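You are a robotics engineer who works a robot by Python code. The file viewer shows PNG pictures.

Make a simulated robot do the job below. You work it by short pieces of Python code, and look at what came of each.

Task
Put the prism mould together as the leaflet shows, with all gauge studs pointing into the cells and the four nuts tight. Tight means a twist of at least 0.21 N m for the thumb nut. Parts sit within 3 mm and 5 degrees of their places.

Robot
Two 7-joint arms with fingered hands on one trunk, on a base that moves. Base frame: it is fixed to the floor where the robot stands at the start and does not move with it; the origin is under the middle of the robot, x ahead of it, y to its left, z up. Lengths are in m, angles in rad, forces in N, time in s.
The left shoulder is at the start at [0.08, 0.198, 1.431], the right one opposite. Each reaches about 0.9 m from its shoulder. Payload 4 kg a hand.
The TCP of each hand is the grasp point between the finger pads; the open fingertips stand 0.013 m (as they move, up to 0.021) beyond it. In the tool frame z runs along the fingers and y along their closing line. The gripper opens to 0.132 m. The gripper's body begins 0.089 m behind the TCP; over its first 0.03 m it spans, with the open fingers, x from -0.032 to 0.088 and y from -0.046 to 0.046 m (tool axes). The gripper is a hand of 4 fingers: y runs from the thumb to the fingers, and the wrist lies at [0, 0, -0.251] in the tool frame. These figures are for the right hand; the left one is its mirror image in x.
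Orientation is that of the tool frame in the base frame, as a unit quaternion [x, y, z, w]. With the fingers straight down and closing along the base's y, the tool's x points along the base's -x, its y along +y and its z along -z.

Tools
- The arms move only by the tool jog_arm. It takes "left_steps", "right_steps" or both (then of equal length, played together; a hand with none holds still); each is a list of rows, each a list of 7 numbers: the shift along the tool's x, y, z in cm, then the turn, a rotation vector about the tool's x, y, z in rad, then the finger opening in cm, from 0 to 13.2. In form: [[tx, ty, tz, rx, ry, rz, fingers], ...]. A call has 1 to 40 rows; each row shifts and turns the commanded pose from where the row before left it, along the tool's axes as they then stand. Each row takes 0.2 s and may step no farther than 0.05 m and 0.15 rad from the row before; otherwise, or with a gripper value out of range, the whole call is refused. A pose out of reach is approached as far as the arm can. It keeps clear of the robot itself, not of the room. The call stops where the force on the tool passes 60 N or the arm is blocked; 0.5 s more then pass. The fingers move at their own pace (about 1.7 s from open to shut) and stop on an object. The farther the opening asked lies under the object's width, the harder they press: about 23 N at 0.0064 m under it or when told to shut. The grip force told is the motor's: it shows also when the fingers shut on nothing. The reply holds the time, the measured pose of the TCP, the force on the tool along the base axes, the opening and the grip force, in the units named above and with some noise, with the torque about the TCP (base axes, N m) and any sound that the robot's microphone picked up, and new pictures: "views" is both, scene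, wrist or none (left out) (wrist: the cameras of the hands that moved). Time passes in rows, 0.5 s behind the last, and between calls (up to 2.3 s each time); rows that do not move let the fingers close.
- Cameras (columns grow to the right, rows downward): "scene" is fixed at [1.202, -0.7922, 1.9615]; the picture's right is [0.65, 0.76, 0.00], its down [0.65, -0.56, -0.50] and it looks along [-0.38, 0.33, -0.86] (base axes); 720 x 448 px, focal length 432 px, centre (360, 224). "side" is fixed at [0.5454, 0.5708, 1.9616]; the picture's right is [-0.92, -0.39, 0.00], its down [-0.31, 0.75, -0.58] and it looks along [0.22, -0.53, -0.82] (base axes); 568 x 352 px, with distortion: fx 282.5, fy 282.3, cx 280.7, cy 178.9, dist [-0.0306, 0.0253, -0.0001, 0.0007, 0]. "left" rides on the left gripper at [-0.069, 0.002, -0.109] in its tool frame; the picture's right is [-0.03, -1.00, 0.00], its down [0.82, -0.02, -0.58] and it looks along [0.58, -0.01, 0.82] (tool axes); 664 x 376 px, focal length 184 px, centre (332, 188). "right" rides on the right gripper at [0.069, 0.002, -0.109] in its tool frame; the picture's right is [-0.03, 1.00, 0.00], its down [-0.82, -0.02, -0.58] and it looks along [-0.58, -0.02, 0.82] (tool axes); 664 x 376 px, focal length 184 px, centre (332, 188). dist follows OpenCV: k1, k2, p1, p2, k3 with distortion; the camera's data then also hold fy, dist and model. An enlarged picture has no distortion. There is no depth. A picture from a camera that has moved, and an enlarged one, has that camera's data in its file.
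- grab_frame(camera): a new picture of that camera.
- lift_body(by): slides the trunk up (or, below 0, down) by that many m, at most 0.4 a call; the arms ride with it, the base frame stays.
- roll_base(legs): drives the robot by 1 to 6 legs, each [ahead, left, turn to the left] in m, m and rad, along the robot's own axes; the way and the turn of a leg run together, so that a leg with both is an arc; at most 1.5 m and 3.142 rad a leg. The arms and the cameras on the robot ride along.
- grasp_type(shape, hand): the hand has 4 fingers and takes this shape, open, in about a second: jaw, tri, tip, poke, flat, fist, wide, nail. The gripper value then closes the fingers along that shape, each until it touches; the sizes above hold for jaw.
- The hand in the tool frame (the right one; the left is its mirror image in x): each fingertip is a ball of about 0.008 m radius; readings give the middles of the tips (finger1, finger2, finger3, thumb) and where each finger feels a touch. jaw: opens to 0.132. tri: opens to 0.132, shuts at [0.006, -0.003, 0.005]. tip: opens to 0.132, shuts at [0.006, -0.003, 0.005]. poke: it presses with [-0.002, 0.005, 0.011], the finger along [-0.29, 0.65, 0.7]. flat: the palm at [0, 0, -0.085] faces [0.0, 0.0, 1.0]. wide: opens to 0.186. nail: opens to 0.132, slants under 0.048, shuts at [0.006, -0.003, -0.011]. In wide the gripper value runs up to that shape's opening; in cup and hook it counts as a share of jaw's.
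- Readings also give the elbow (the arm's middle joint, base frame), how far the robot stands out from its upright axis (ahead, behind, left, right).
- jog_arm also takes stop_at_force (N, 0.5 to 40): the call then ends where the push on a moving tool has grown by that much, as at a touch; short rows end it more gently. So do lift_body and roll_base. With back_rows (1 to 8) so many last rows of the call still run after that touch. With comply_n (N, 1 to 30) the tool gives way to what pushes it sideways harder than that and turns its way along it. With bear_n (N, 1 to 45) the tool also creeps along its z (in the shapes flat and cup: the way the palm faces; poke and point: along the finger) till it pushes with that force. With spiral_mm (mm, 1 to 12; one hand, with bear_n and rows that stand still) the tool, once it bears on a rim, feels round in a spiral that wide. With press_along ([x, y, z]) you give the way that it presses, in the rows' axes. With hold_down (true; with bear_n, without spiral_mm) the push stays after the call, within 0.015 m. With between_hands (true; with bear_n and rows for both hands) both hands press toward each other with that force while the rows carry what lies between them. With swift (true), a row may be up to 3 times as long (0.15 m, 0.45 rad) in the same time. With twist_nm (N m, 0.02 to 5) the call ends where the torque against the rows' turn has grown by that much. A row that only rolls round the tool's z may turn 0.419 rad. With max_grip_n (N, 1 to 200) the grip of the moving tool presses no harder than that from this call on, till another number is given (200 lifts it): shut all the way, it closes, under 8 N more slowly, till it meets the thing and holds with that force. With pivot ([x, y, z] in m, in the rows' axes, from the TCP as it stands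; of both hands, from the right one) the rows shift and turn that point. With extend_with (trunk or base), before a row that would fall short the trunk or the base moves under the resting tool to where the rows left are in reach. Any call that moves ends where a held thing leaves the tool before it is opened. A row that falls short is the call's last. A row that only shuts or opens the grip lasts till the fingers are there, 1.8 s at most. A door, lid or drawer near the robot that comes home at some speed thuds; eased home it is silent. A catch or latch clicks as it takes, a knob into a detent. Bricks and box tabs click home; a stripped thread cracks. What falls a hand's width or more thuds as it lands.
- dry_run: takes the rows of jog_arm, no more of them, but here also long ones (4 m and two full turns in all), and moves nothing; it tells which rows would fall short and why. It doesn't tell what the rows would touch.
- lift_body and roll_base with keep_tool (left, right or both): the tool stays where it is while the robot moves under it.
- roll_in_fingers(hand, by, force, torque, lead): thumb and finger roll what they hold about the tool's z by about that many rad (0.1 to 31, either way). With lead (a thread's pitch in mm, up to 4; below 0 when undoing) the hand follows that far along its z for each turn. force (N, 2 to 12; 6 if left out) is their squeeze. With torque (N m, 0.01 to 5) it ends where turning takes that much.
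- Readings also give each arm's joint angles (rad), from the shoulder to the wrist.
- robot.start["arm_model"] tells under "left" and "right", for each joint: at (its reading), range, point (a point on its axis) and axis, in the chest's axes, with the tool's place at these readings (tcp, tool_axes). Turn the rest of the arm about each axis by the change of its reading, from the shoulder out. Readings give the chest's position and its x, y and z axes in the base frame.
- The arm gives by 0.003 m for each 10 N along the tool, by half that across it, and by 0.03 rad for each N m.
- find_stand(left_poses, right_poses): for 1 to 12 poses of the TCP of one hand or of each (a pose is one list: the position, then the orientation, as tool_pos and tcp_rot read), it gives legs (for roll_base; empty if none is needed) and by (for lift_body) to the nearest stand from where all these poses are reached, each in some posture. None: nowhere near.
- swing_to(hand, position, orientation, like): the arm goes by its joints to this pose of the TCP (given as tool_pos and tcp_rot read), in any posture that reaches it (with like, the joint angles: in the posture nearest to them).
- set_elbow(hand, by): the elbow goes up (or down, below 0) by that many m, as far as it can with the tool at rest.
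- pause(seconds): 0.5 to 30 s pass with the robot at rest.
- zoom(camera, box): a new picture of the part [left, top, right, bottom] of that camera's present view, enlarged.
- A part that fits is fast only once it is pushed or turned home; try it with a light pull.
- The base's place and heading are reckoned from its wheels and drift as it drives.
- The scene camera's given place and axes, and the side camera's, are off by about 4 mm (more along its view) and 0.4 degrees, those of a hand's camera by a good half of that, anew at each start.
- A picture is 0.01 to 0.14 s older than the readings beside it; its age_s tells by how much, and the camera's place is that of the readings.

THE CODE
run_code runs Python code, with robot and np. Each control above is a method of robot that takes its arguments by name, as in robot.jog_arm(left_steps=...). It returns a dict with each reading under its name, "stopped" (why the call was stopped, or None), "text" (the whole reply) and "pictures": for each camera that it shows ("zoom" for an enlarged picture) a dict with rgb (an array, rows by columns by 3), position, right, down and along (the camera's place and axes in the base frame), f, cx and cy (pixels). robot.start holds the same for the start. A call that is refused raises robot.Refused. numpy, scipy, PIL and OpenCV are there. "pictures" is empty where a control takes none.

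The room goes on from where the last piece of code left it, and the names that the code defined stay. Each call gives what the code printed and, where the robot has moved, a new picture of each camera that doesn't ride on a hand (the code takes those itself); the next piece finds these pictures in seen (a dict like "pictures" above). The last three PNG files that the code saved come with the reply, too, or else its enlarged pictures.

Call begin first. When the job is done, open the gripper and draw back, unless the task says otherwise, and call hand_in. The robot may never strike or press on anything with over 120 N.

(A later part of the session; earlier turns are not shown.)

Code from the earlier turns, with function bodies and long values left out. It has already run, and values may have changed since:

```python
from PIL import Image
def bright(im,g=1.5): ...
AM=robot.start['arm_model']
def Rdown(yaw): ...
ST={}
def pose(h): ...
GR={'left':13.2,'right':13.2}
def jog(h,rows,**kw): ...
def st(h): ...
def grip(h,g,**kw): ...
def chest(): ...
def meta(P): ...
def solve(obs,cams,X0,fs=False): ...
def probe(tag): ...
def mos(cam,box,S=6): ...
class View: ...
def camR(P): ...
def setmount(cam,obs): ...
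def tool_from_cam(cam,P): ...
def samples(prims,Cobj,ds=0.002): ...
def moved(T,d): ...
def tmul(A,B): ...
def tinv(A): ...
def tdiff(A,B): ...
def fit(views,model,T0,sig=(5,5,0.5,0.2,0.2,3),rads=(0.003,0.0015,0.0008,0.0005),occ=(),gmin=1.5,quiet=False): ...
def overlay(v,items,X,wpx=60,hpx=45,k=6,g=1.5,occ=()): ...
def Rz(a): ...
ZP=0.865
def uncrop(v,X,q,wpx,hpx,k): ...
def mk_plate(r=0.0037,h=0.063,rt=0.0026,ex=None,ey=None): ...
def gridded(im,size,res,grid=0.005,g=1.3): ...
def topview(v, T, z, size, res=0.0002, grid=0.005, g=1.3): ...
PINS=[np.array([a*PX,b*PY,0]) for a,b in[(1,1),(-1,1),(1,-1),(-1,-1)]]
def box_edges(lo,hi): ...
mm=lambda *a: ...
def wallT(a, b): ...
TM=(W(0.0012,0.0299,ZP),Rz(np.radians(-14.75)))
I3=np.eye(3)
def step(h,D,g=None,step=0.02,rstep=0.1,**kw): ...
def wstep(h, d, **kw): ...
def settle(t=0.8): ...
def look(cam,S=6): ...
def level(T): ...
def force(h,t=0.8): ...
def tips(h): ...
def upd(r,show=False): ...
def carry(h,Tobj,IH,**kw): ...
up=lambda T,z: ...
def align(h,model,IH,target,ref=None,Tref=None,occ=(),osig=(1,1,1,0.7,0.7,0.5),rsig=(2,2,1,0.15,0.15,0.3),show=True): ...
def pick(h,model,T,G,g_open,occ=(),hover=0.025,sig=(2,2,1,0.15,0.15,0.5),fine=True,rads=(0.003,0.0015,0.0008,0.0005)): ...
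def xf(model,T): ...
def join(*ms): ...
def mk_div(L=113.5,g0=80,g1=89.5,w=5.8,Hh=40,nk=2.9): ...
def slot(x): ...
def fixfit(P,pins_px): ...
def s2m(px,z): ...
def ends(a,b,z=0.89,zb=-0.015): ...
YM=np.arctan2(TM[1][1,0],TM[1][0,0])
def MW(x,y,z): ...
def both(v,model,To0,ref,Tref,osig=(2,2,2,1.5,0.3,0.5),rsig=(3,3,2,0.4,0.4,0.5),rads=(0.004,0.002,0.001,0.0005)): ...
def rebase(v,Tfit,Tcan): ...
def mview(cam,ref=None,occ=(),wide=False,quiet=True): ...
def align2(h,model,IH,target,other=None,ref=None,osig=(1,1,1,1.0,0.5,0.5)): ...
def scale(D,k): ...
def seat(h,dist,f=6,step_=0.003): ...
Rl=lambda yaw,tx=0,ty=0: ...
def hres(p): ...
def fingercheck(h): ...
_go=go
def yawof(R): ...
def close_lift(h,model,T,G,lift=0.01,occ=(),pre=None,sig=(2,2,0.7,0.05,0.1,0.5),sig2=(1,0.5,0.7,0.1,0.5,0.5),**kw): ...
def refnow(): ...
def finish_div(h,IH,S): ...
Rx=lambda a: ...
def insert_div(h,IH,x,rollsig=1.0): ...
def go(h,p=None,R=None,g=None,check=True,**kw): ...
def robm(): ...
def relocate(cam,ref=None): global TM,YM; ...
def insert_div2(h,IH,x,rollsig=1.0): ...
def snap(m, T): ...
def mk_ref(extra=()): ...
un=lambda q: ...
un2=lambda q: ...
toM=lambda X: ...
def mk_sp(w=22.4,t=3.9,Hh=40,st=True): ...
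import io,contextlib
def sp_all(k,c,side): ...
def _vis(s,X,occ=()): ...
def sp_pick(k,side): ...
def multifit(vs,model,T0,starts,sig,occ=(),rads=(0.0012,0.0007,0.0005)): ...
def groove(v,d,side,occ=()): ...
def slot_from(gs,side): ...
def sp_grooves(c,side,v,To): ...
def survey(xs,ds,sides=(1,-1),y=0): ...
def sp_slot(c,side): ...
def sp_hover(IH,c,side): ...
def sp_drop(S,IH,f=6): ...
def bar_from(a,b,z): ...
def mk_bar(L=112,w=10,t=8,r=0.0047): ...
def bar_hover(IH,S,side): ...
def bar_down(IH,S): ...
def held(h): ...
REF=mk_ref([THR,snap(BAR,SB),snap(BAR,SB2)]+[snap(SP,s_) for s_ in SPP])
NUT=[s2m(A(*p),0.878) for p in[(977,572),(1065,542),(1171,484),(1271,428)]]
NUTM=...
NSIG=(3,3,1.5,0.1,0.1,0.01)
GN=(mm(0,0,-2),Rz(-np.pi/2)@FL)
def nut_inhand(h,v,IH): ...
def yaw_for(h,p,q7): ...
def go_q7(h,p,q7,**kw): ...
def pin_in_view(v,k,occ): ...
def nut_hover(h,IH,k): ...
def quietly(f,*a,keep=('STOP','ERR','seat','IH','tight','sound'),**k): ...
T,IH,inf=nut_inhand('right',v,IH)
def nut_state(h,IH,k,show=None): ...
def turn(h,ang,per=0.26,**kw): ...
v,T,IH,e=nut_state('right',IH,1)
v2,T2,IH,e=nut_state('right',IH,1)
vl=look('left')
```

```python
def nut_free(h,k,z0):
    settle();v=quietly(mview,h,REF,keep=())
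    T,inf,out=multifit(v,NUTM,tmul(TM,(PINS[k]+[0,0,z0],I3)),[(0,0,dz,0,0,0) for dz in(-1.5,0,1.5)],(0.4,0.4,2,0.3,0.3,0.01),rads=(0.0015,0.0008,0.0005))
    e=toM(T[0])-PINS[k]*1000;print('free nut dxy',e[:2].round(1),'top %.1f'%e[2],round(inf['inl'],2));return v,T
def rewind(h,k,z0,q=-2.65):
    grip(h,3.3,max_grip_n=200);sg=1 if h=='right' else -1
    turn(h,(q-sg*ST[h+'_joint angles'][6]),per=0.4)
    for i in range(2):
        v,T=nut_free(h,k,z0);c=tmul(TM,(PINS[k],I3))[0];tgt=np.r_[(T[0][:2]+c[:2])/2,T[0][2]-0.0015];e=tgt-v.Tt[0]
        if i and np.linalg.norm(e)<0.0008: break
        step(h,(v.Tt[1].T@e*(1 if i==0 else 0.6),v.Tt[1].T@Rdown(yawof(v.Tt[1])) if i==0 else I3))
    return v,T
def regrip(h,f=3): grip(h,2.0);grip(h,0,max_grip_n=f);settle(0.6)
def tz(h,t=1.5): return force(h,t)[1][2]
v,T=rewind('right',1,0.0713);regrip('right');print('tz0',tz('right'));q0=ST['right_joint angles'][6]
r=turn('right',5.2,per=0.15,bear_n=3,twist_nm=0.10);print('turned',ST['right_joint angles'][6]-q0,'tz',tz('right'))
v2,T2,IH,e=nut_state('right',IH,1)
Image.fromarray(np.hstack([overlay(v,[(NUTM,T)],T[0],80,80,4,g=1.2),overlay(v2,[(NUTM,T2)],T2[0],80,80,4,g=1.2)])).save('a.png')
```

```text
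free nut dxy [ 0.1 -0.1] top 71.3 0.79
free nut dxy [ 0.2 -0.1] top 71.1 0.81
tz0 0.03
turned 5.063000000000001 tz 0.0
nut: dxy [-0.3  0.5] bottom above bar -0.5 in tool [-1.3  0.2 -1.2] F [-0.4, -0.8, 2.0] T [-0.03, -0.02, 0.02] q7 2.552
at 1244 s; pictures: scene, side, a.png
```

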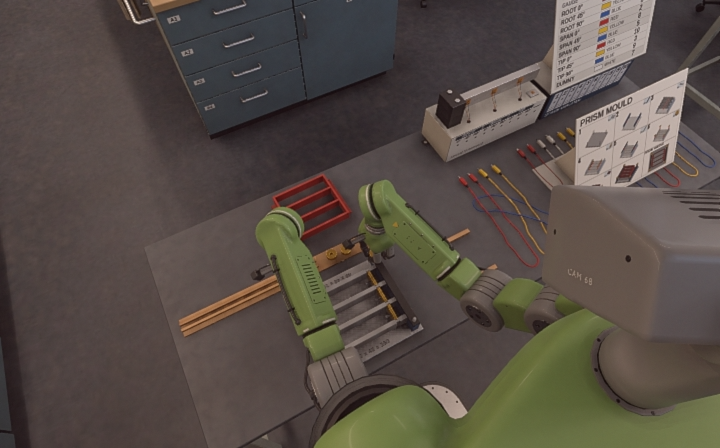

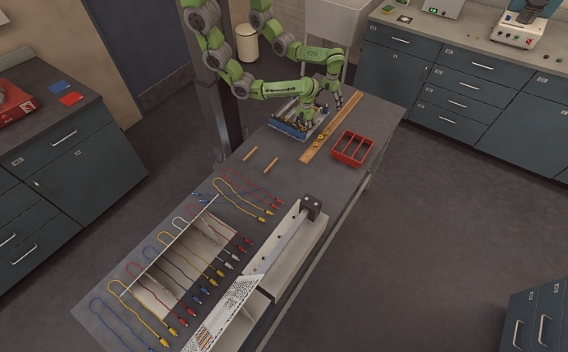

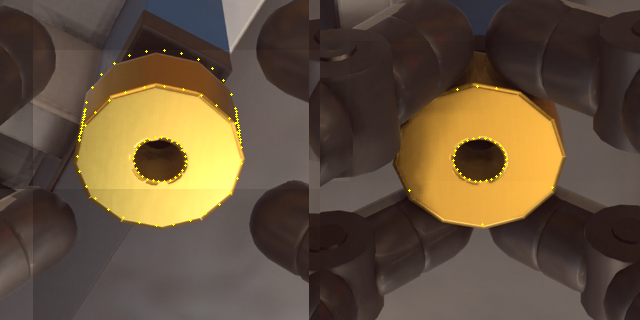

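```python
ims=[]
for i in range(2):
    v,T=rewind('right',1,0.070);vl=look('left');ims.append(bright(vl.crop(MW(-100,118,58),40,32,10)[0],1.5))
    regrip('right');tips('right');t0=tz('right');q0=ST['right_joint angles'][6]
    r=turn('right',5.2,per=0.15,bear_n=3,twist_nm=0.10);print('turned',round(ST['right_joint angles'][6]-q0,2),'tz',t0,tz('right'))
    if r['stopped']: break
v2,T2,IH,e=nut_state('right',IH,1)
Image.fromarray(np.hstack(ims+[overlay(v2,[(NUTM,T2)],T2[0],80,80,4,g=1.2)])).save('a.png')
```

```text
free nut dxy [ 0.1 -0.1] top 70.3 0.85
free nut dxy [ 0.1 -0.1] top 70.2 0.85
gap 0.0038 F 3.0 tips [[18.2, 8.4, 4.8], [-18.1, 9.7, 4.9], [-18.1, -9.0, 5.0], [19.0, -8.1, 3.6]] touch [[12.5, 4.3, 4.5], [-12.0, 7.6, 4.5], [-13.2, -5.6, 5.2], [12.9, -7.0, 3.9]]
turned 5.07 tz -0.08 0.01
free nut dxy [0. 0.] top 69.4 0.85
free nut dxy [0. 0.] top 69.5 0.85
gap 0.0034 F 3.4 tips [[17.8, 9.9, 5.3], [-17.8, 9.0, 4.7], [-17.9, -11.3, 5.2], [18.5, -8.9, 4.4]] touch [[12.7, 5.5, 4.8], [-13.9, 5.3, 5.5], [-13.0, -6.8, 4.9], [13.9, -4.7, 5.1]]
turned 5.08 tz 0.02 0.0
nut: dxy [-0.3  1. ] bottom above bar -3.4 in tool [-1.9 -0.7 -1.2] F [-0.7, 0.3, 2.9] T [0.04, 0.03, 0.02] q7 2.546
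at 1286 s; pictures: scene, side, a.png
```

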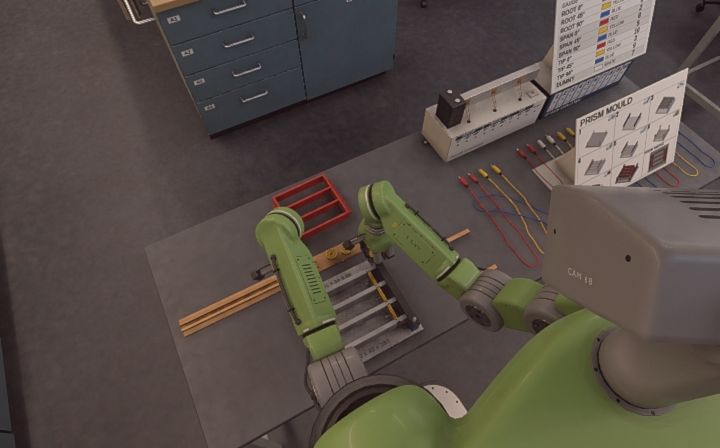

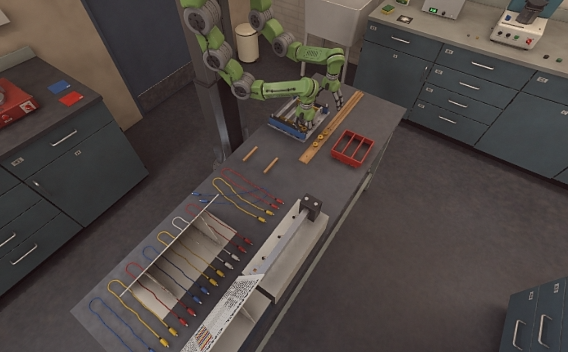

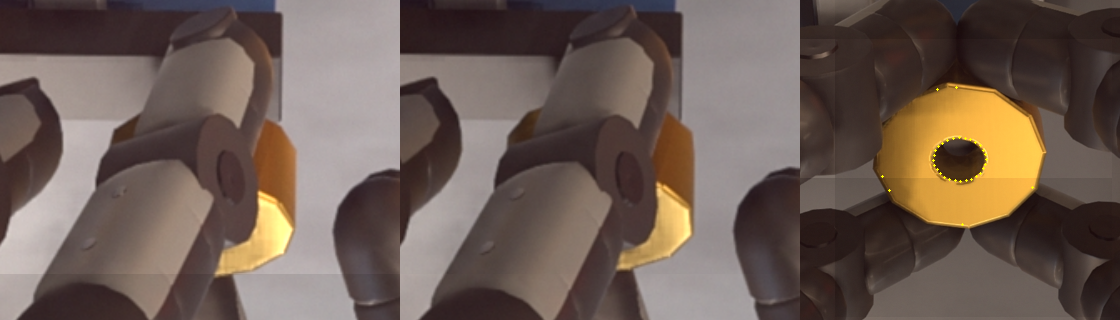

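```python
def rundown(h,k,z,n=4):
    sg=1 if h=='right' else -1
    for i in range(n):
        v,T=quietly(rewind,h,k,z,keep=());z=toM(T[0])[2]/1000
        regrip(h);q0=ST[h+'_joint angles'][6]
        r=turn(h,5.2,per=0.15,bear_n=3,twist_nm=0.10);a=sg*(ST[h+'_joint angles'][6]-q0);t=tz(h)
        print('top %.1f turned %.2f tz %.2f'%(z*1000,a,t));z-=a/6.28*0.00125
        if r['stopped']: return True,z
    return False,z
ok,z=rundown('right',1,0.0685,4);print(ok,z);tips('right')
v2,T2,IH,e=nut_state('right',IH,1);vl=look('left')
Image.fromarray(np.hstack([bright(vl.crop(MW(-100,118,58),40,32,10)[0],1.5),overlay(v2,[(NUTM,T2)],T2[0],80,80,4,g=1.2)])).save('a.png')
```

```text
top 68.2 turned 5.08 tz 0.02
STOPPED: stopped in row 12 (right hand): the torque grew by the amount asked; the commanded pose is now the measured one
top 67.7 turned 1.63 tz 0.10
True 0.0673747611464968
gap 0.0017 F 2.8 tips [[18.4, 5.5, 3.8], [-18.2, 9.3, 5.3], [-17.3, -5.8, 3.2], [19.8, -6.8, 4.7]] touch [[13.5, 4.1, 3.5], [-13.9, 5.4, 4.9], [-13.4, -3.9, 4.2], [13.1, -4.7, 5.1]]
nut: dxy [ 0.8 -0.9] bottom above bar -6.0 in tool [-2.3 -0.6 -1.2] F [1.0, -0.6, 1.6] T [0.03, -0.03, 0.12] q7 -0.897
at 1319 s; pictures: scene, side, a.png
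```

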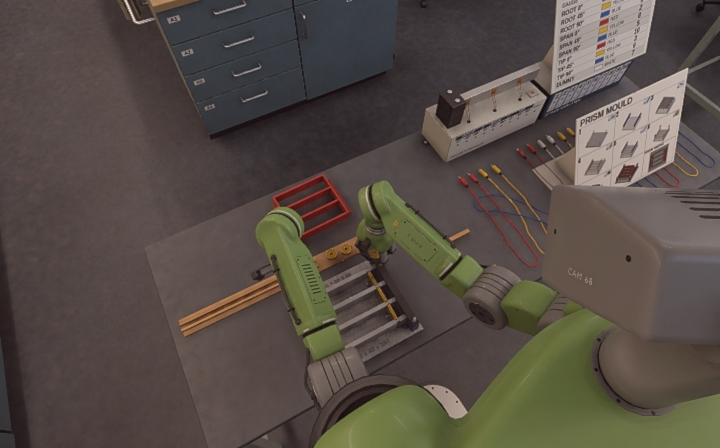

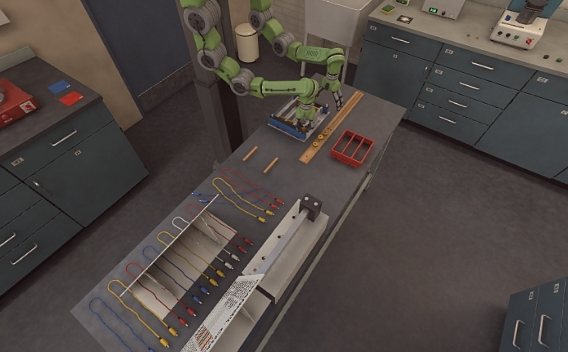

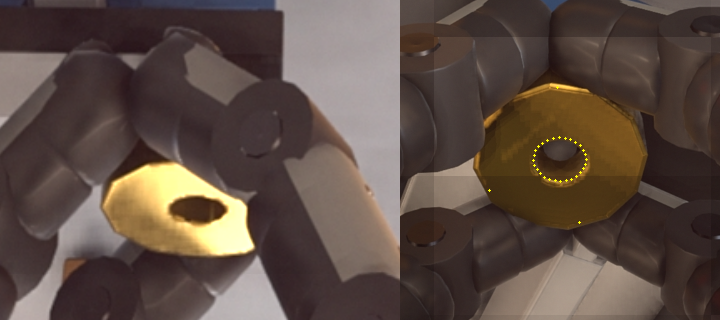

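```python
import inspect
st('right'); print(ST.keys())
```

```text
right p [ 0.8541 -0.3966  0.9274] uv [-0.0919  0.1544] yaw -80.02 z [-0.0013 -0.0015 -1.    ] F [-0.1, -0.3, 0.5] T [0.02, -0.02, 0.09] gap 0.0017 3.1 q [-0.304, 0.031, 0.602, 1.15, 2.351, 2.225, -0.897]
dict_keys(['stopped', 'text', 't', 'left_tool_pos', 'left_tcp_rot', 'left_ft_force', 'left_wrist_torque', 'left_finger_gap', 'left_finger_force', 'left_shape', 'left_fingertips', 'left_joint angles', 'left_elbow', 'right_tool_pos', 'right_tcp_rot', 'right_ft_force', 'right_wrist_torque', 'right_finger_gap', 'right_finger_force', 'right_shape', 'right_fingertips', 'right_joint angles', 'right_elbow', 'trunk travel left (down, up)', 'robot x, y, heading', 'stands out', 'chest position', 'chest axes', 'arm_model', "left joints allow a turn about the tool's z of", 'left_mean force', 'right_mean force', 'left hand out of reach, approached as far as the arm can', 'stops so far', 'stopped in row 2 (right hand)', "right joints allow a turn about the tool's z of", 'stopped in row 11 (left hand)', 'stopped in row 8 (left hand)', 'stopped in row 5 (right hand)', 'right hand out of reach, approached as far as the arm can', 'stopped in row 13 (right hand)', 'stopped in row 12 (right hand)', 'stopped in row 5 (left hand)', 'stopped in row 4 (left hand)', 'stopped in row 4 (right hand)', 'stopped in row 12 (left hand)', 'stopped in row 9 (left hand)', 'stopped in row 10 (left hand)', 'stopped in row 7 (left hand)', 'stopped in leg 1', 'stopped in row 6 (right hand)', 'stopped in row 9 (right hand)', 'stopped in row 18 (right hand)', 'right_touch'])
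at 1319 s; pictures: none, as the robot has not moved
```

```python
h='right'
print('left tz ref', force('left',2))
print('before',force(h,3))
grip(h,0,max_grip_n=10);settle(1.0);print('gripped',force(h,3),ST['right_finger_gap'],ST['right_finger_force'])
for i in range(6):
    r=turn(h,0.04,per=0.04);F,T=force(h,2);print(i,r['stopped'],F,T,ST['right_joint angles'][6],ST['right_finger_gap'],ST['right_finger_force'])
    if abs(T[2])>0.30: break
print(r['text'])
v=look(h);Image.fromarray(v.rgb).save('a.png')
```

```text
left tz ref (array([-0.5, -0.4, -1.1]), array([-0.02,  0.01, -0.03]))
before (array([0.1, 0.3, 1.9]), array([0.03, 0.02, 0.1 ]))
gripped (array([  3.6,  -0.8, -11.8]), array([-0.02,  0.  ,  0.08])) 0.0003 9.8
0 None [  0.1  -0.2 -10.2] [-0.01  0.03  0.12] -0.869 0.0003 9.6
1 None [ 0.2 -0.9 -9.4] [0.08 0.   0.08] -0.824 0.0003 10.1
2 None [ 2.5 -1.2 -9.3] [0.09 0.01 0.15] -0.784 0.0003 9.7
3 None [  1.3   2.  -10.2] [ 0.07 -0.01  0.14] -0.745 0.0003 10.0
4 None [  2.7  -0.8 -10.7] [ 0.02 -0.02  0.15] -0.712 0.0003 10.1
5 None [  1.1  -0.9 -10.1] [0.06 0.01 0.14] -0.667 0.0003 9.5
t: 1342.7
left_tool_pos: [0.7853, -0.6012, 0.9641]
left_tcp_rot: [0.796, 0.606, 0.004, 0.001]
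left_ft_force: [-0.2, 1.2, -0.6]
left_wrist_torque: [-0.02, -0.02, -0.01]
left_finger_gap: 0.1316
left_finger_force: 0.0
left_shape: jaw
left_fingertips: [[-0.0182, 0.0743, 0.0044], [0.0178, 0.0738, 0.0058], [0.0179, -0.0741, 0.0062], [-0.0183, -0.0742, 0.0045]]
left_joint angles: [-0.106, -0.063, 0.878, 1.007, 2.304, 2.3, -0.77]
left_elbow: [1.0742, -0.705, 1.1775]
right_tool_pos: [0.8536, -0.396, 0.9287]
right_tcp_rot: [0.729, 0.684, -0.002, -0.002]
right_ft_force: [1.3, 0.1, -11.2]
right_wrist_torque: [0.07, -0.03, 0.13]
right_finger_gap: 0.0003
right_finger_force: 9.6
right_shape: jaw
right_fingertips: [[0.0178, 0.0038, 0.0032], [-0.0179, 0.0073, 0.0046], [-0.0184, -0.0026, 0.0032], [0.0197, -0.0043, 0.0042]]
right_touch: [[0.0153, 0.0019, 0.0031], [-0.0135, 0.0039, 0.0053], [-0.0143, -0.0017, 0.0037], [0.0159, -0.0016, 0.0044]]
right_joint angles: [-0.305, 0.033, 0.579, 1.182, 2.339, 2.239, -0.668]
right_elbow: [1.1602, -0.3744, 1.1498]
right joints allow a turn about the tool's z of: [3.665, -2.443]
trunk travel left (down, up): [-0.842, -0.002]
robot x, y, heading: [1.3267, -0.5755, 2.91]
stands out: [0.605, 0.275, 0.275, 0.283]
chest position: [1.3212, -0.5754, 1.4327]
chest axes: [[-0.9726, 0.2323, -0.0032], [-0.2323, -0.9726, -0.0001], [-0.0031, 0.0006, 1.0]]
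stops so far: 3
Traceback (most recent call last):
  File "code111", line 9, in <module>
    v=look(h);Image.fromarray(v.rgb).save('a.png')
                              ^^^^^
AttributeError: 'View' object has no attribute 'rgb'
at 1345 s; pictures: scene, side
```

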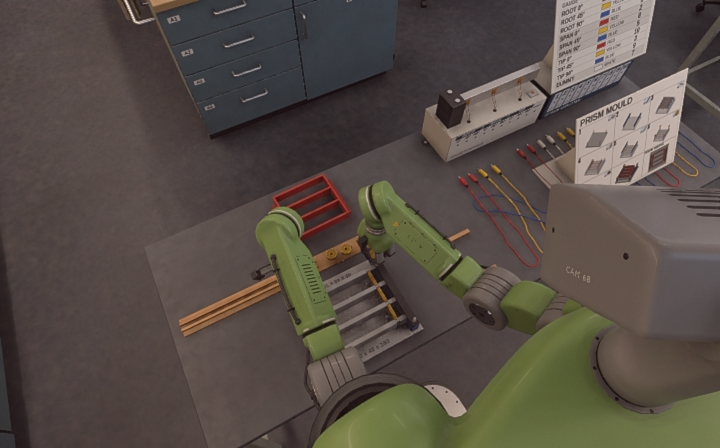

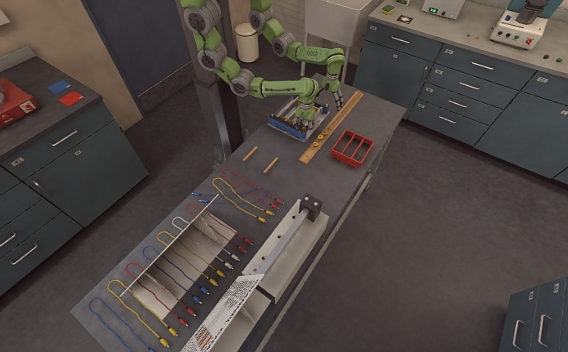

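```python
for i in range(8):
    r=turn(h,0.08,per=0.04);F,T=force(h,2.5);print(i,r['stopped'],F,T,ST['right_joint angles'][6],ST['right_finger_gap'],ST['right_finger_force'],np.array(ST['right_fingertips'])[:,:2].ravel()*1000)
    if abs(T[2])>0.30: break
print([a for a in dir(v) if not a.startswith('_')])
```

```text
0 None [ 2.6 -1.2 -8.8] [ 0.02 -0.02  0.14] -0.592 0.0003 10.1 [ 17.8   3.8 -17.9   7.3 -18.4  -2.6  19.7  -4.3]
1 None [ 3.6 -1.2 -9. ] [ 0.06 -0.04  0.19] -0.517 0.0003 9.8 [ 17.8   3.8 -17.9   7.3 -18.4  -2.6  19.7  -4.3]
2 None [ 1.7  0.4 -9.4] [ 0.04 -0.04  0.18] -0.44 0.0003 10.1 [ 17.8   3.8 -17.9   7.3 -18.3  -3.3  19.7  -4.3]
3 None [  2.2   1.1 -10.1] [ 0.08 -0.03  0.21] -0.367 0.0003 10.1 [ 17.8   3.8 -17.9   7.3 -17.5  -2.4  20.8  -5.9]
4 None [ 2.1  1.1 -9.3] [ 0.05 -0.05  0.23] -0.281 0.0003 9.8 [ 18.    3.3 -17.9   7.3 -17.5  -2.4  20.2  -4.8]
5 None [ 1.8  0.4 -8.9] [ 0.02 -0.03  0.26] -0.208 0.0003 10.4 [ 18.    3.3 -17.9   7.9 -17.5  -2.4  20.2  -4.8]
6 None [ 1.8 -3.8 -9.8] [ 0.02 -0.07  0.23] -0.131 0.0003 9.8 [ 18.    3.3 -17.9   7.9 -17.5  -2.4  20.2  -4.8]
7 None [  1.8  -2.7 -10.2] [ 0.   -0.05  0.22] -0.051 0.0003 10.3 [ 18.    3.3 -17.9   7.9 -17.6  -1.1  20.2  -4.8]
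['C', 'H', 'P', 'S', 'Tt', 'W', 'cam', 'caps', 'crop', 'h', 'image', 'plane', 'sample', 't', 'tile', 'visible', 'w', 'xs', 'ys']
at 1371 s; pictures: scene, side
```

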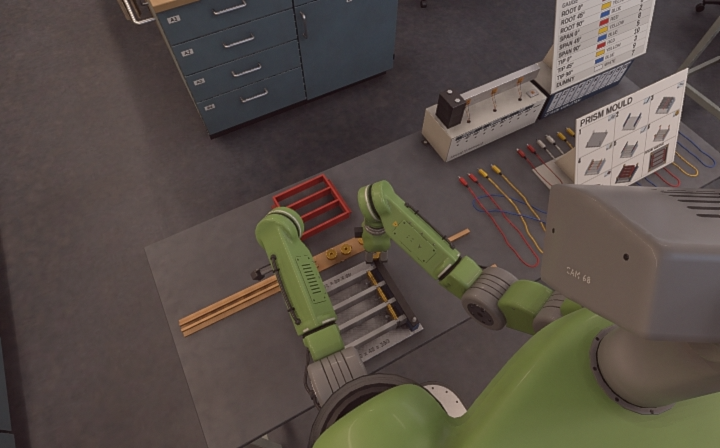

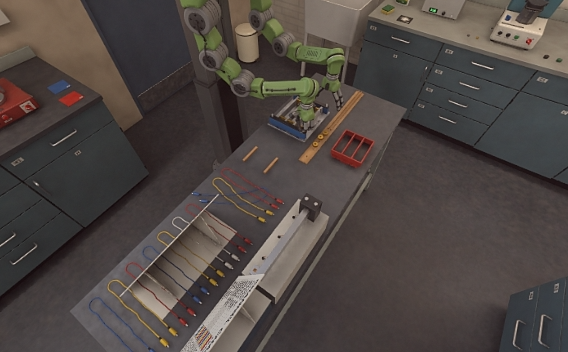

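```python
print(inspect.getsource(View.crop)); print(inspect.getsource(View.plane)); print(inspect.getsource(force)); print(NUTM.keys())
v1=look(h);X=tmul(TM,(PINS[1]+[0,0,0.062],I3))[0]
im1=v1.crop(X,70,70,8) 
for i in range(3):
    r=turn(h,0.08,per=0.04);F,T=force(h,2.5);print(i,r['stopped'],F,T,ST['right_joint angles'][6],ST['right_finger_gap'],ST['right_finger_force'])
    if abs(T[2])>0.30: break
v2=look(h);im2=v2.crop(X,70,70,8)
print(type(im1))
```

```text
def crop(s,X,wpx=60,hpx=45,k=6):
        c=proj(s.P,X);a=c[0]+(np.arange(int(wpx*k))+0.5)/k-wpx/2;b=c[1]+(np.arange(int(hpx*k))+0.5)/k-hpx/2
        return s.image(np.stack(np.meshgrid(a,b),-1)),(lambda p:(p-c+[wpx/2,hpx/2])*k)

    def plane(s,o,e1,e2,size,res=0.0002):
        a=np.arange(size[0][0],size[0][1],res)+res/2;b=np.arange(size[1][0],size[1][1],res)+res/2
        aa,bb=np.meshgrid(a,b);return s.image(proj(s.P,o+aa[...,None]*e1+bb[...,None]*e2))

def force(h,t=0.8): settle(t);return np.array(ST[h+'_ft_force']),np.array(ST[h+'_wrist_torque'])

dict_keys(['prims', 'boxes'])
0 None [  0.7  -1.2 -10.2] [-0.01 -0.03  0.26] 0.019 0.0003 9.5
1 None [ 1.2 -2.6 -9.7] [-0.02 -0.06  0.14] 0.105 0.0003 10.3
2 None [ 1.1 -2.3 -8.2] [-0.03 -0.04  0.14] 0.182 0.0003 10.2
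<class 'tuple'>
at 1382 s; pictures: scene, side, 7343_zoom.png, 7344_zoom.png, 7345_zoom.png
```

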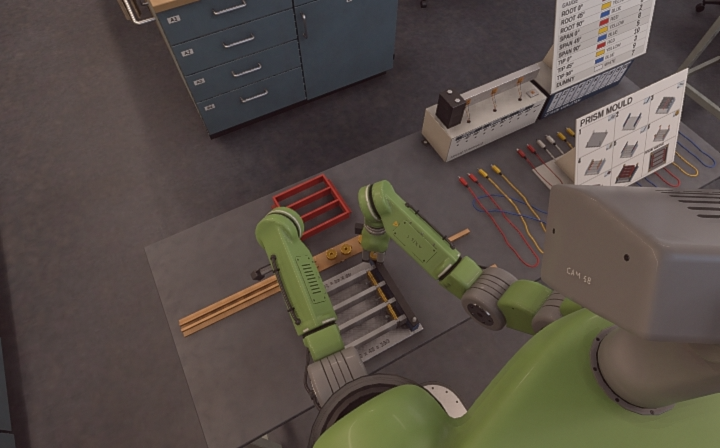

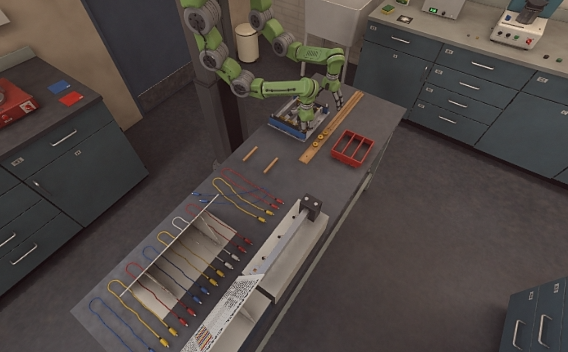

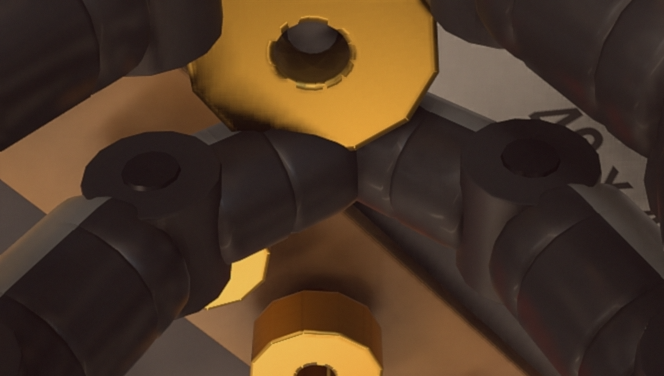

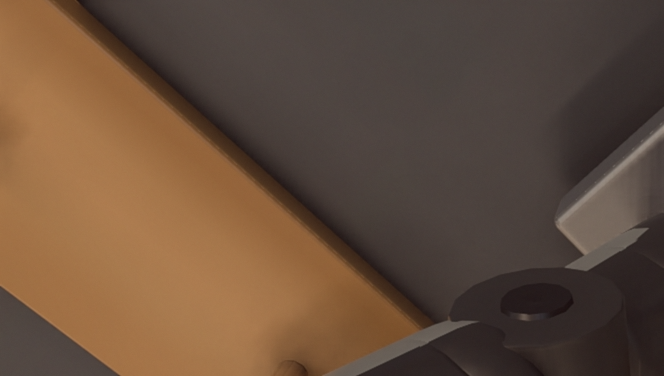

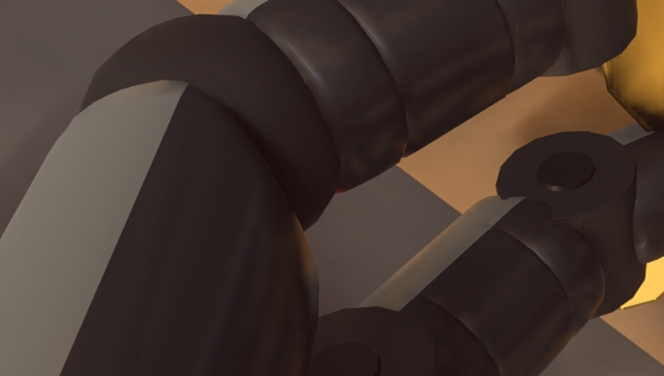

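```python
Image.fromarray(np.hstack([im1[0],im2[0]]).astype(np.uint8)).save('a.png');print(r['text'])
```

```text
t: 1378.9
left_tool_pos: [0.7868, -0.6022, 0.9635]
left_tcp_rot: [0.796, 0.606, 0.003, 0.001]
left_ft_force: [0.2, -0.4, 0.2]
left_wrist_torque: [0.01, 0.0, 0.02]
left_finger_gap: 0.1316
left_finger_force: 0.1
left_shape: jaw
left_fingertips: [[-0.0182, 0.0743, 0.0044], [0.0178, 0.0738, 0.0058], [0.0179, -0.0741, 0.0062], [-0.0183, -0.0742, 0.0045]]
left_joint angles: [-0.106, -0.063, 0.876, 1.007, 2.306, 2.3, -0.77]
left_elbow: [1.0742, -0.705, 1.1775]
right_tool_pos: [0.8532, -0.3966, 0.9289]
right_tcp_rot: [0.95, 0.313, 0.0, 0.002]
right_ft_force: [2.8, -2.7, -6.6]
right_wrist_torque: [-0.03, -0.05, 0.29]
right_finger_gap: 0.0003
right_finger_force: 9.6
right_shape: jaw
right_fingertips: [[0.0181, 0.0026, 0.0034], [-0.0179, 0.0079, 0.0046], [-0.0179, -0.0004, 0.0015], [0.0202, -0.0048, 0.0039]]
right_touch: [[0.0149, 0.0027, 0.0036], [-0.0158, 0.0059, 0.0044], [-0.0139, -0.0026, 0.0003], -]
right_joint angles: [-0.302, 0.084, 0.478, 1.251, 2.318, 2.279, 0.178]
right_elbow: [1.1624, -0.3728, 1.1438]
right joints allow a turn about the tool's z of: [2.793, -3.316]
trunk travel left (down, up): [-0.842, -0.002]
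robot x, y, heading: [1.3267, -0.5754, 2.91]
stands out: [0.604, 0.275, 0.275, 0.282]
chest position: [1.3223, -0.575, 1.4327]
chest axes: [[-0.9726, 0.2323, -0.0029], [-0.2323, -0.9726, -0.0003], [-0.0029, 0.0003, 1.0]]
stops so far: 3
at 1382 s; pictures: a.png
```

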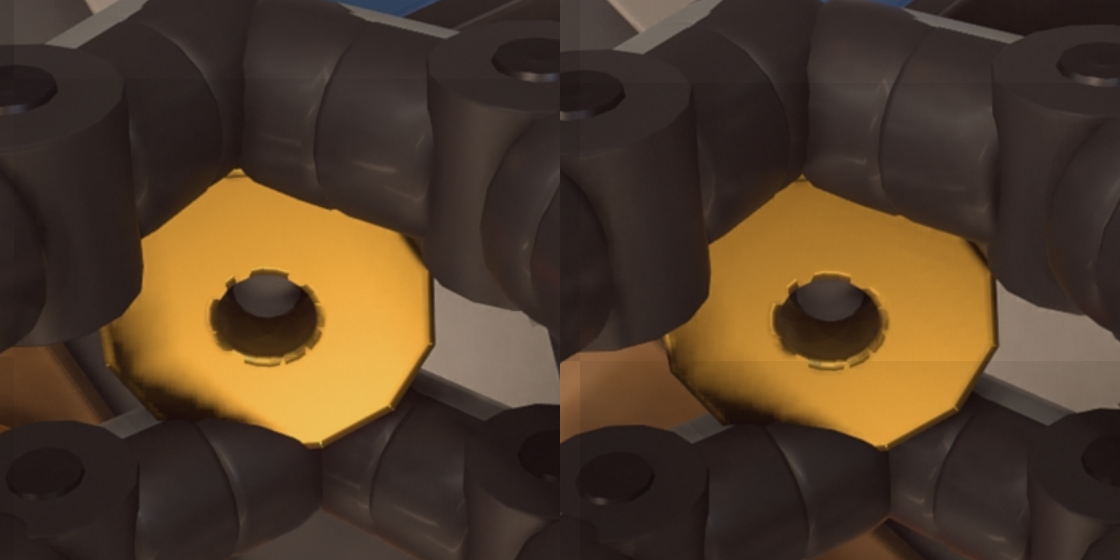

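```python
for i in range(8):
    r=turn(h,0.05,per=0.05);T0=ST['right_wrist_torque'][2];F,T=force(h,0.5);F2,T2=force(h,0.5);print(i,r['stopped'],F,T0,T[2],T2[2],ST['right_joint angles'][6],ST['right_finger_force'])
    if (T0+T[2]+T2[2])/3>0.31: break
v3=look(h);im3=v3.crop(X,70,70,8)
Image.fromarray(np.hstack([im2[0],im3[0]]).astype(np.uint8)).save('a.png')
```

```text
0 None [ 3.1  0.8 -6.8] 0.23 0.22 0.18 0.229 9.7
1 None [ 4.  -0.2 -8.2] 0.3 0.27 0.21 0.278 9.6
2 None [ 4.   0.3 -8.2] 0.31 0.28 0.22 0.332 10.4
3 None [ 0.4 -1.1 -9.3] 0.29 0.22 0.23 0.372 9.7
4 None [ 0.1 -0.9 -9.3] 0.33 0.24 0.24 0.424 9.8
5 None [ 1.5 -1.7 -9.5] 0.4 0.28 0.26 0.469 10.0
at 1393 s; pictures: scene, side, a.png
```

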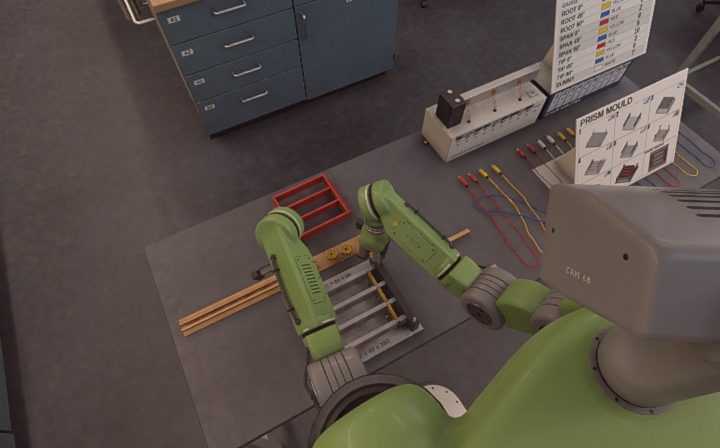

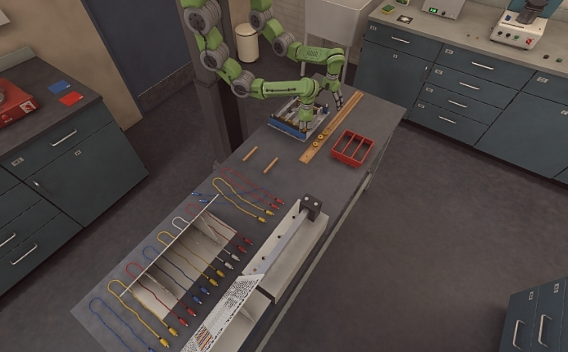

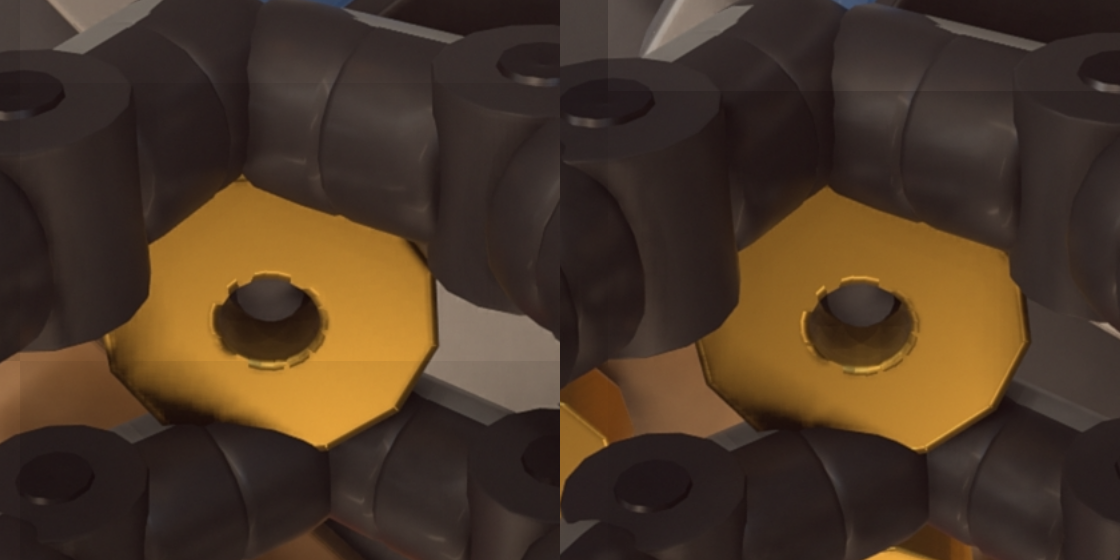

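```python
grip(h,3.4,max_grip_n=200);settle(0.5)
v,T=nut_free(h,1,0.0674)
wstep(h,[0,0,0.05],step=0.01)
k=2;T=tmul(TM,(np.r_[NUT[k][:2],0.0115],I3));H=tmul(T,GN)
go(h,H[0]+[0,0,0.10],H[1],g=3.4);go(h,H[0]+[0,0,0.07],H[1],g=3.4)
v,T,D=pick(h,NUTM,T,GN,3.4,sig=NSIG);print(toM(T[0]));st(h)
Image.fromarray(overlay(v,[(NUTM,T)],T[0],160,110,4)).save('a.png')
```

```text
free nut dxy [-0.3  0.6] top 67.3 0.75
fit n=111 inl=0.95 med=0.12 d [-0.75 -0.19 -1.14  0.   -0.   -0.  ]
fit n=111 inl=0.86 med=0.13 d [ 0.24  0.8  -0.47  0.   -0.   -0.  ]
to grasp [-1.13  0.6  17.78 -0.04 -0.17  0.15]
[-177.8  127.3    9.9]
right p [ 0.7806 -0.3678  0.8903] uv [-0.1698  0.1668] yaw 75.05 z [ 0.0009 -0.0044 -1.    ] F [-0.2, 0.8, 0.7] T [0.02, -0.03, 0.0] gap 0.0353 0.1 q [-0.237, 0.548, -0.017, 1.093, 2.491, 1.983, 2.754]
at 1406 s; pictures: scene, side, a.png
```

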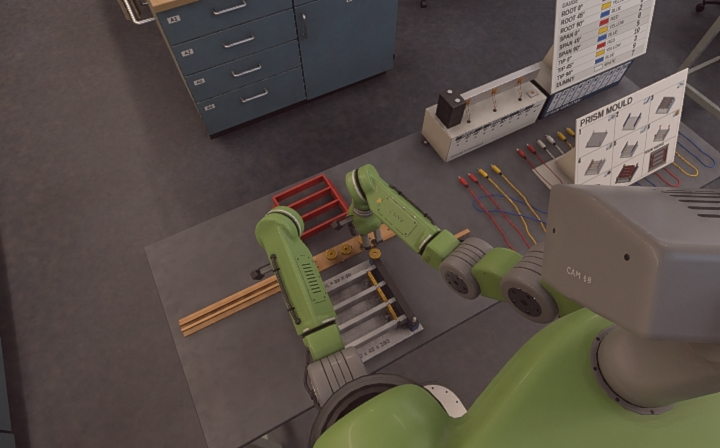

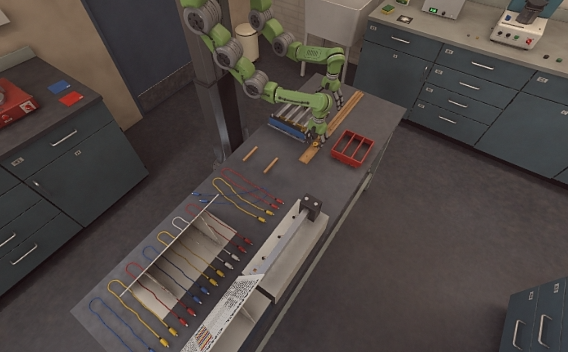

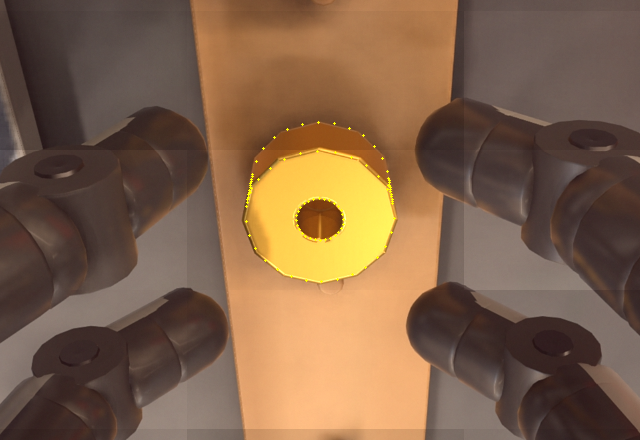

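```python
def nut_take(h,T,D):
    step(h,D,step=0.005,stop_at_force=3);regrip(h);v=look(h)
    T,inf=fit(v,NUTM,T,sig=(1,1,1,0.3,0.3,0.01),rads=(0.002,0.001,0.0005));IH=tmul(tinv(v.Tt),T);print('IH',(IH[0]*1000).round(1),ST[h+'_finger_gap'],ST[h+'_finger_force'],ST.get(h+'_touch'))
    wstep(h,[0,0,0.012],step=0.004);settle();v=look(h);T,IH,inf=nut_inhand(h,v,IH);print('IH',(IH[0]*1000).round(1),round(inf['inl'],2),toM(T[0]))
    Image.fromarray(overlay(v,[(NUTM,T)],T[0],160,110,4)).save('a.png');return IH
IH=nut_take(h,T,D);st(h)
```

```text
fit n=34 inl=0.88 med=0.09 d [-1.52  0.47  0.25 -0.   -0.    0.  ]
IH [-1.1  0.2 -0.9] 0.0 3.1 [[0.0142, 0.0043, 0.0057], [-0.0171, 0.0046, 0.0081], [-0.0126, -0.0054, 0.0049], [0.0149, -0.0022, 0.0048]]
IH [-0.9 -0.3 -0.9] 0.87 [-177.1  128.3   22.2]
right p [ 0.7807 -0.3656  0.8869] uv [-0.1702  0.169 ] yaw 75.05 z [ 0.0009 -0.0044 -1.    ] F [0.3, 0.2, -1.1] T [0.02, -0.01, 0.01] gap 0.0 2.9 q [-0.236, 0.552, -0.023, 1.08, 2.503, 1.962, 2.763]
at 1414 s; pictures: scene, side, a.png
```

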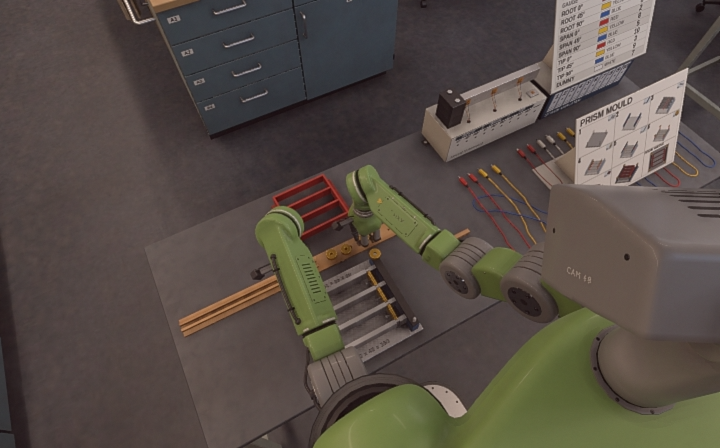

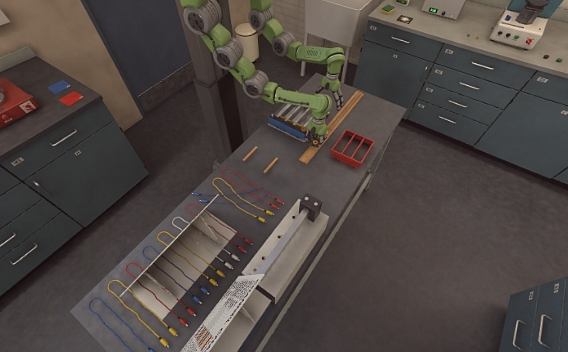

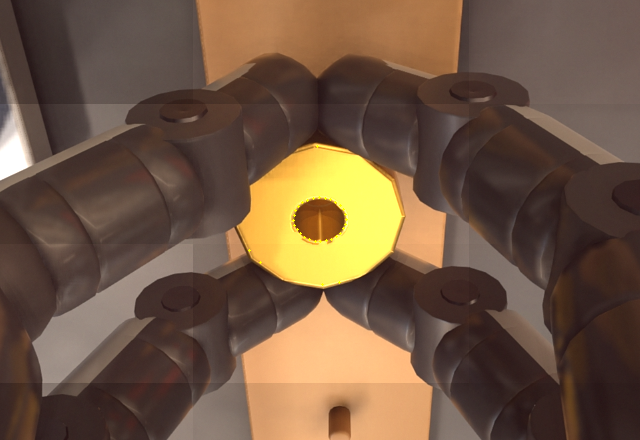

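```python
wstep(h,[0,0,0.085],step=0.01)
IH=nut_hover(h,IH,0);st(h)
```

```text
right ref n565 0.37 [-1.  -0.4  0.9  0.  -0.1 -0.1] sd [0.13 0.14 0.1 ]
nut in tool [-0.84 -0.35 -0.9 ] 36 0.89
pin [100.7 117.    0. ] 80 0.34 [0.23 0.19]
ERR [ 0.16  0.31 -0.02] tilt [-0.02  0.13]
right p [ 1.0467 -0.4488  0.9526] uv [0.1074 0.1444] yaw 23.54 z [-0.0004  0.002  -1.    ] F [0.7, 0.3, -0.1] T [-0.02, 0.03, -0.01] gap 0.0 3.1 q [-0.56, -0.866, 1.161, 1.504, 2.327, 2.257, -2.468]
at 1430 s; pictures: scene, side, a.png
```

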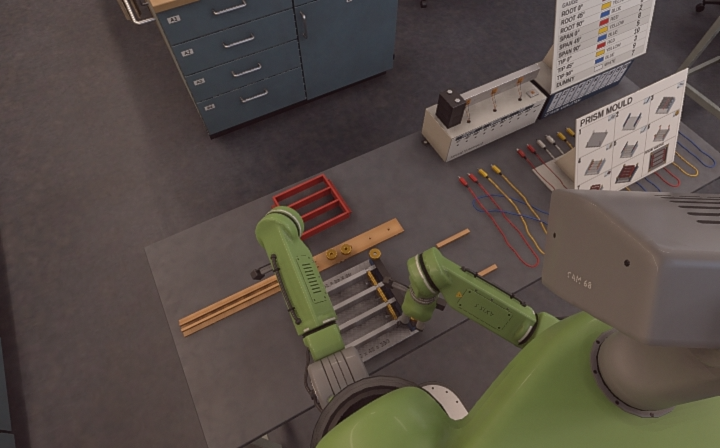

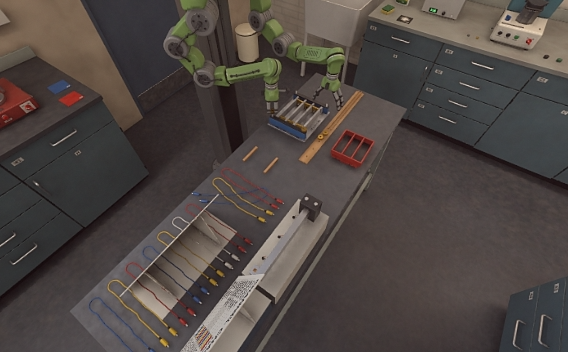

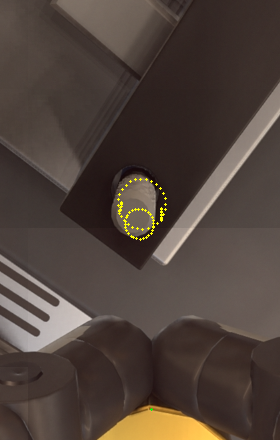

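```python
p0,R0=pose(h);go(h,p0-R0[:,0]*0.035+[0,0,0.002],step=0.01)
settle();v=mview(h,REF);T,IH,inf=nut_inhand(h,v,IH)
Tp,m=pin_in_view(v,0,[(T,NUTM['boxes'])]);im=overlay(v,[(m,Tp)],Tp[0]+[0,0,0.055],40,40,14,g=1.6)
im2=overlay(v,[(REF,TM)],Tp[0]+[0,0,0.055],200,140,4,g=1.6)
Image.fromarray(np.hstack([im,im2])).save('a.png')
```

```text
  right ref n542 0.72 [-0.3 -2.  -1.3  0.   0.1 -0. ] sd [0.12 0.12 0.08]
pin [100.2 118.2   0. ] 80 0.69 [0.15 0.12]
at 1432 s; pictures: scene, side, a.png
```

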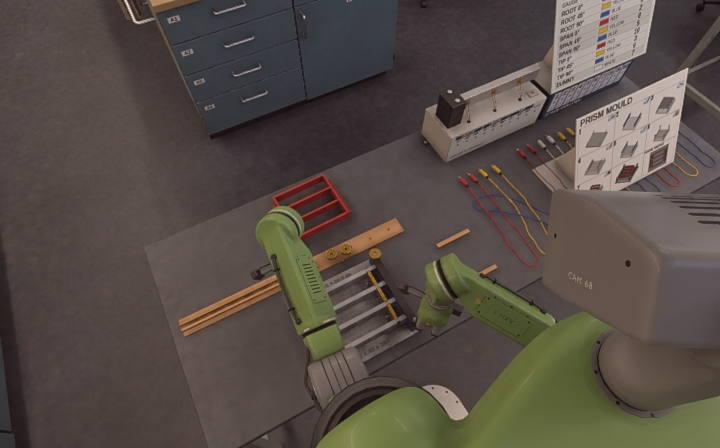

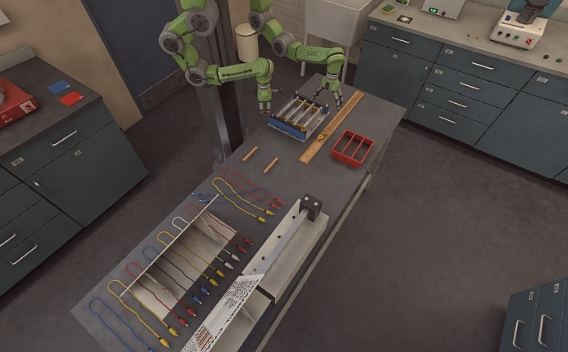

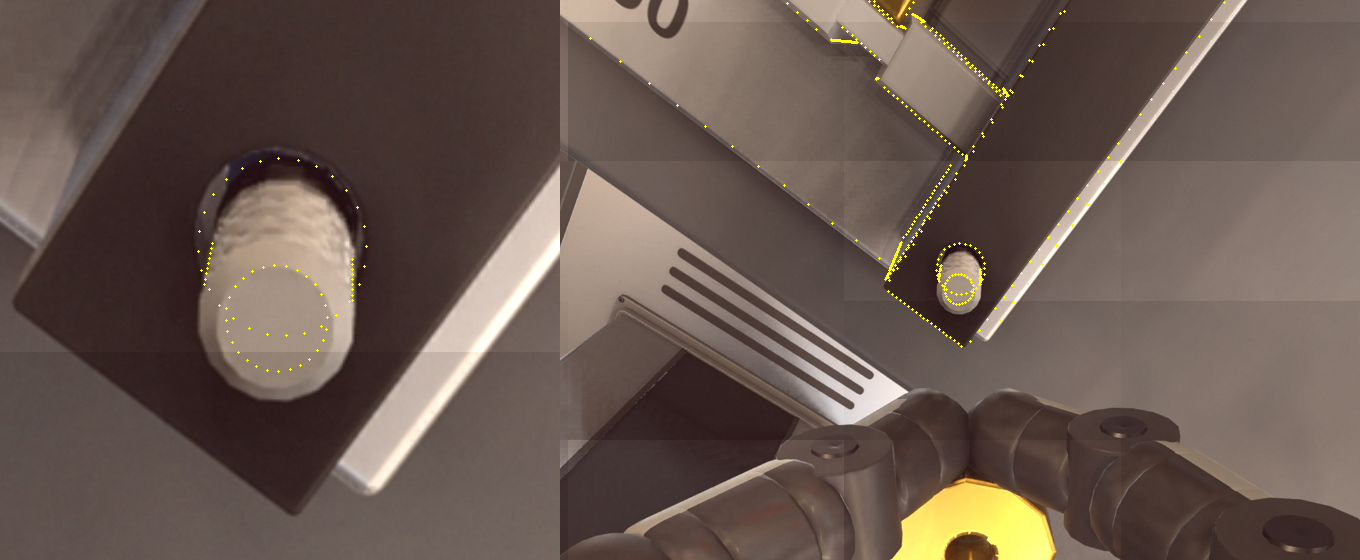

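```python
_mview=mview
def mview(cam,ref=None,occ=(),wide=False,quiet=True):
    v=View(cam,6);ref=REF if ref is None else ref;sig=(2,2,1,0.15,0.15,0.3);best=None
    for d in [(0,0,0),(0,-2,-1),(0,2,0),(2,0,0),(-2,0,0),(0,0,-2),(0,0,2)]:
        Tm,inf=fit(v,ref,tmul(TM,(mm(*d),I3)),sig=sig,occ=occ,rads=(0.003,0.0015,0.0008,0.0005),quiet=True)
        if best is None or inf['inl']>best[1]['inl']: best=(Tm,inf)
        if inf['inl']>0.66: break
    Tm,inf=best
    print(' ',cam,'ref n%d %.2f'%(inf['n'],inf['inl']),tdiff(TM,Tm).round(1),'sd',inf['sd'][[0,1,5]].round(2))
    v.raw=Tm;v.inl=inf['inl'];rebase(v,Tm,TM);return v
def nut_align(h,IH,k,v,T):
    P_=tmul(TM,(PINS[k],I3))[0];tgt=P_*[1,1,0]+[0,0,ZP+0.063+0.022+0.003]
    for i in range(6):
        e=tgt-T[0];Rn=Rdown(yawof(v.Tt[1]))
        if i and np.linalg.norm(e[:2])<0.0005: break
        step(h,(v.Tt[1].T@e*(1 if i==0 else 0.65),v.Tt[1].T@Rn if i==0 else I3),step=0.008)
        settle();v=mview(h,REF);T,IH,inf=nut_inhand(h,v,IH);print('ERR',(TM[1].T@(T[0]-tgt)*1000).round(2),'tilt',np.degrees(v.Tt[1][:2,2]).round(2))
    return v,T,IH
v,T,IH=nut_align(h,IH,0,v,T)
Image.fromarray(overlay(v,[(REF,TM),(NUTM,T)],T[0],300,220,3,g=1.6)).save('a.png')
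```

```text
right ref n801 0.67 [ 0.1 -1.9  0.   0.   0.   0.1] sd [0.08 0.07 0.05]
ERR [-0.85 -1.91 -0.65] tilt [ 0.02 -0.09]
  right ref n799 0.71 [-0.3 -2.2 -0.8  0.1  0.1  0.1] sd [0.09 0.07 0.05]
ERR [-1.   -0.06  0.42] tilt [-0.01 -0.22]
  right ref n779 0.71 [-0.1 -1.5 -0.4 -0.  -0.   0.1] sd [0.08 0.07 0.05]
ERR [ 0.07  0.89 -1.01] tilt [-0.02  0.06]
  right ref n778 0.71 [-0.2 -1.5 -0.6  0.   0.1  0.1] sd [0.09 0.08 0.05]
ERR [-0.28  0.39 -0.19] tilt [0.09 0.01]
at 1438 s; pictures: scene, side, a.png
```

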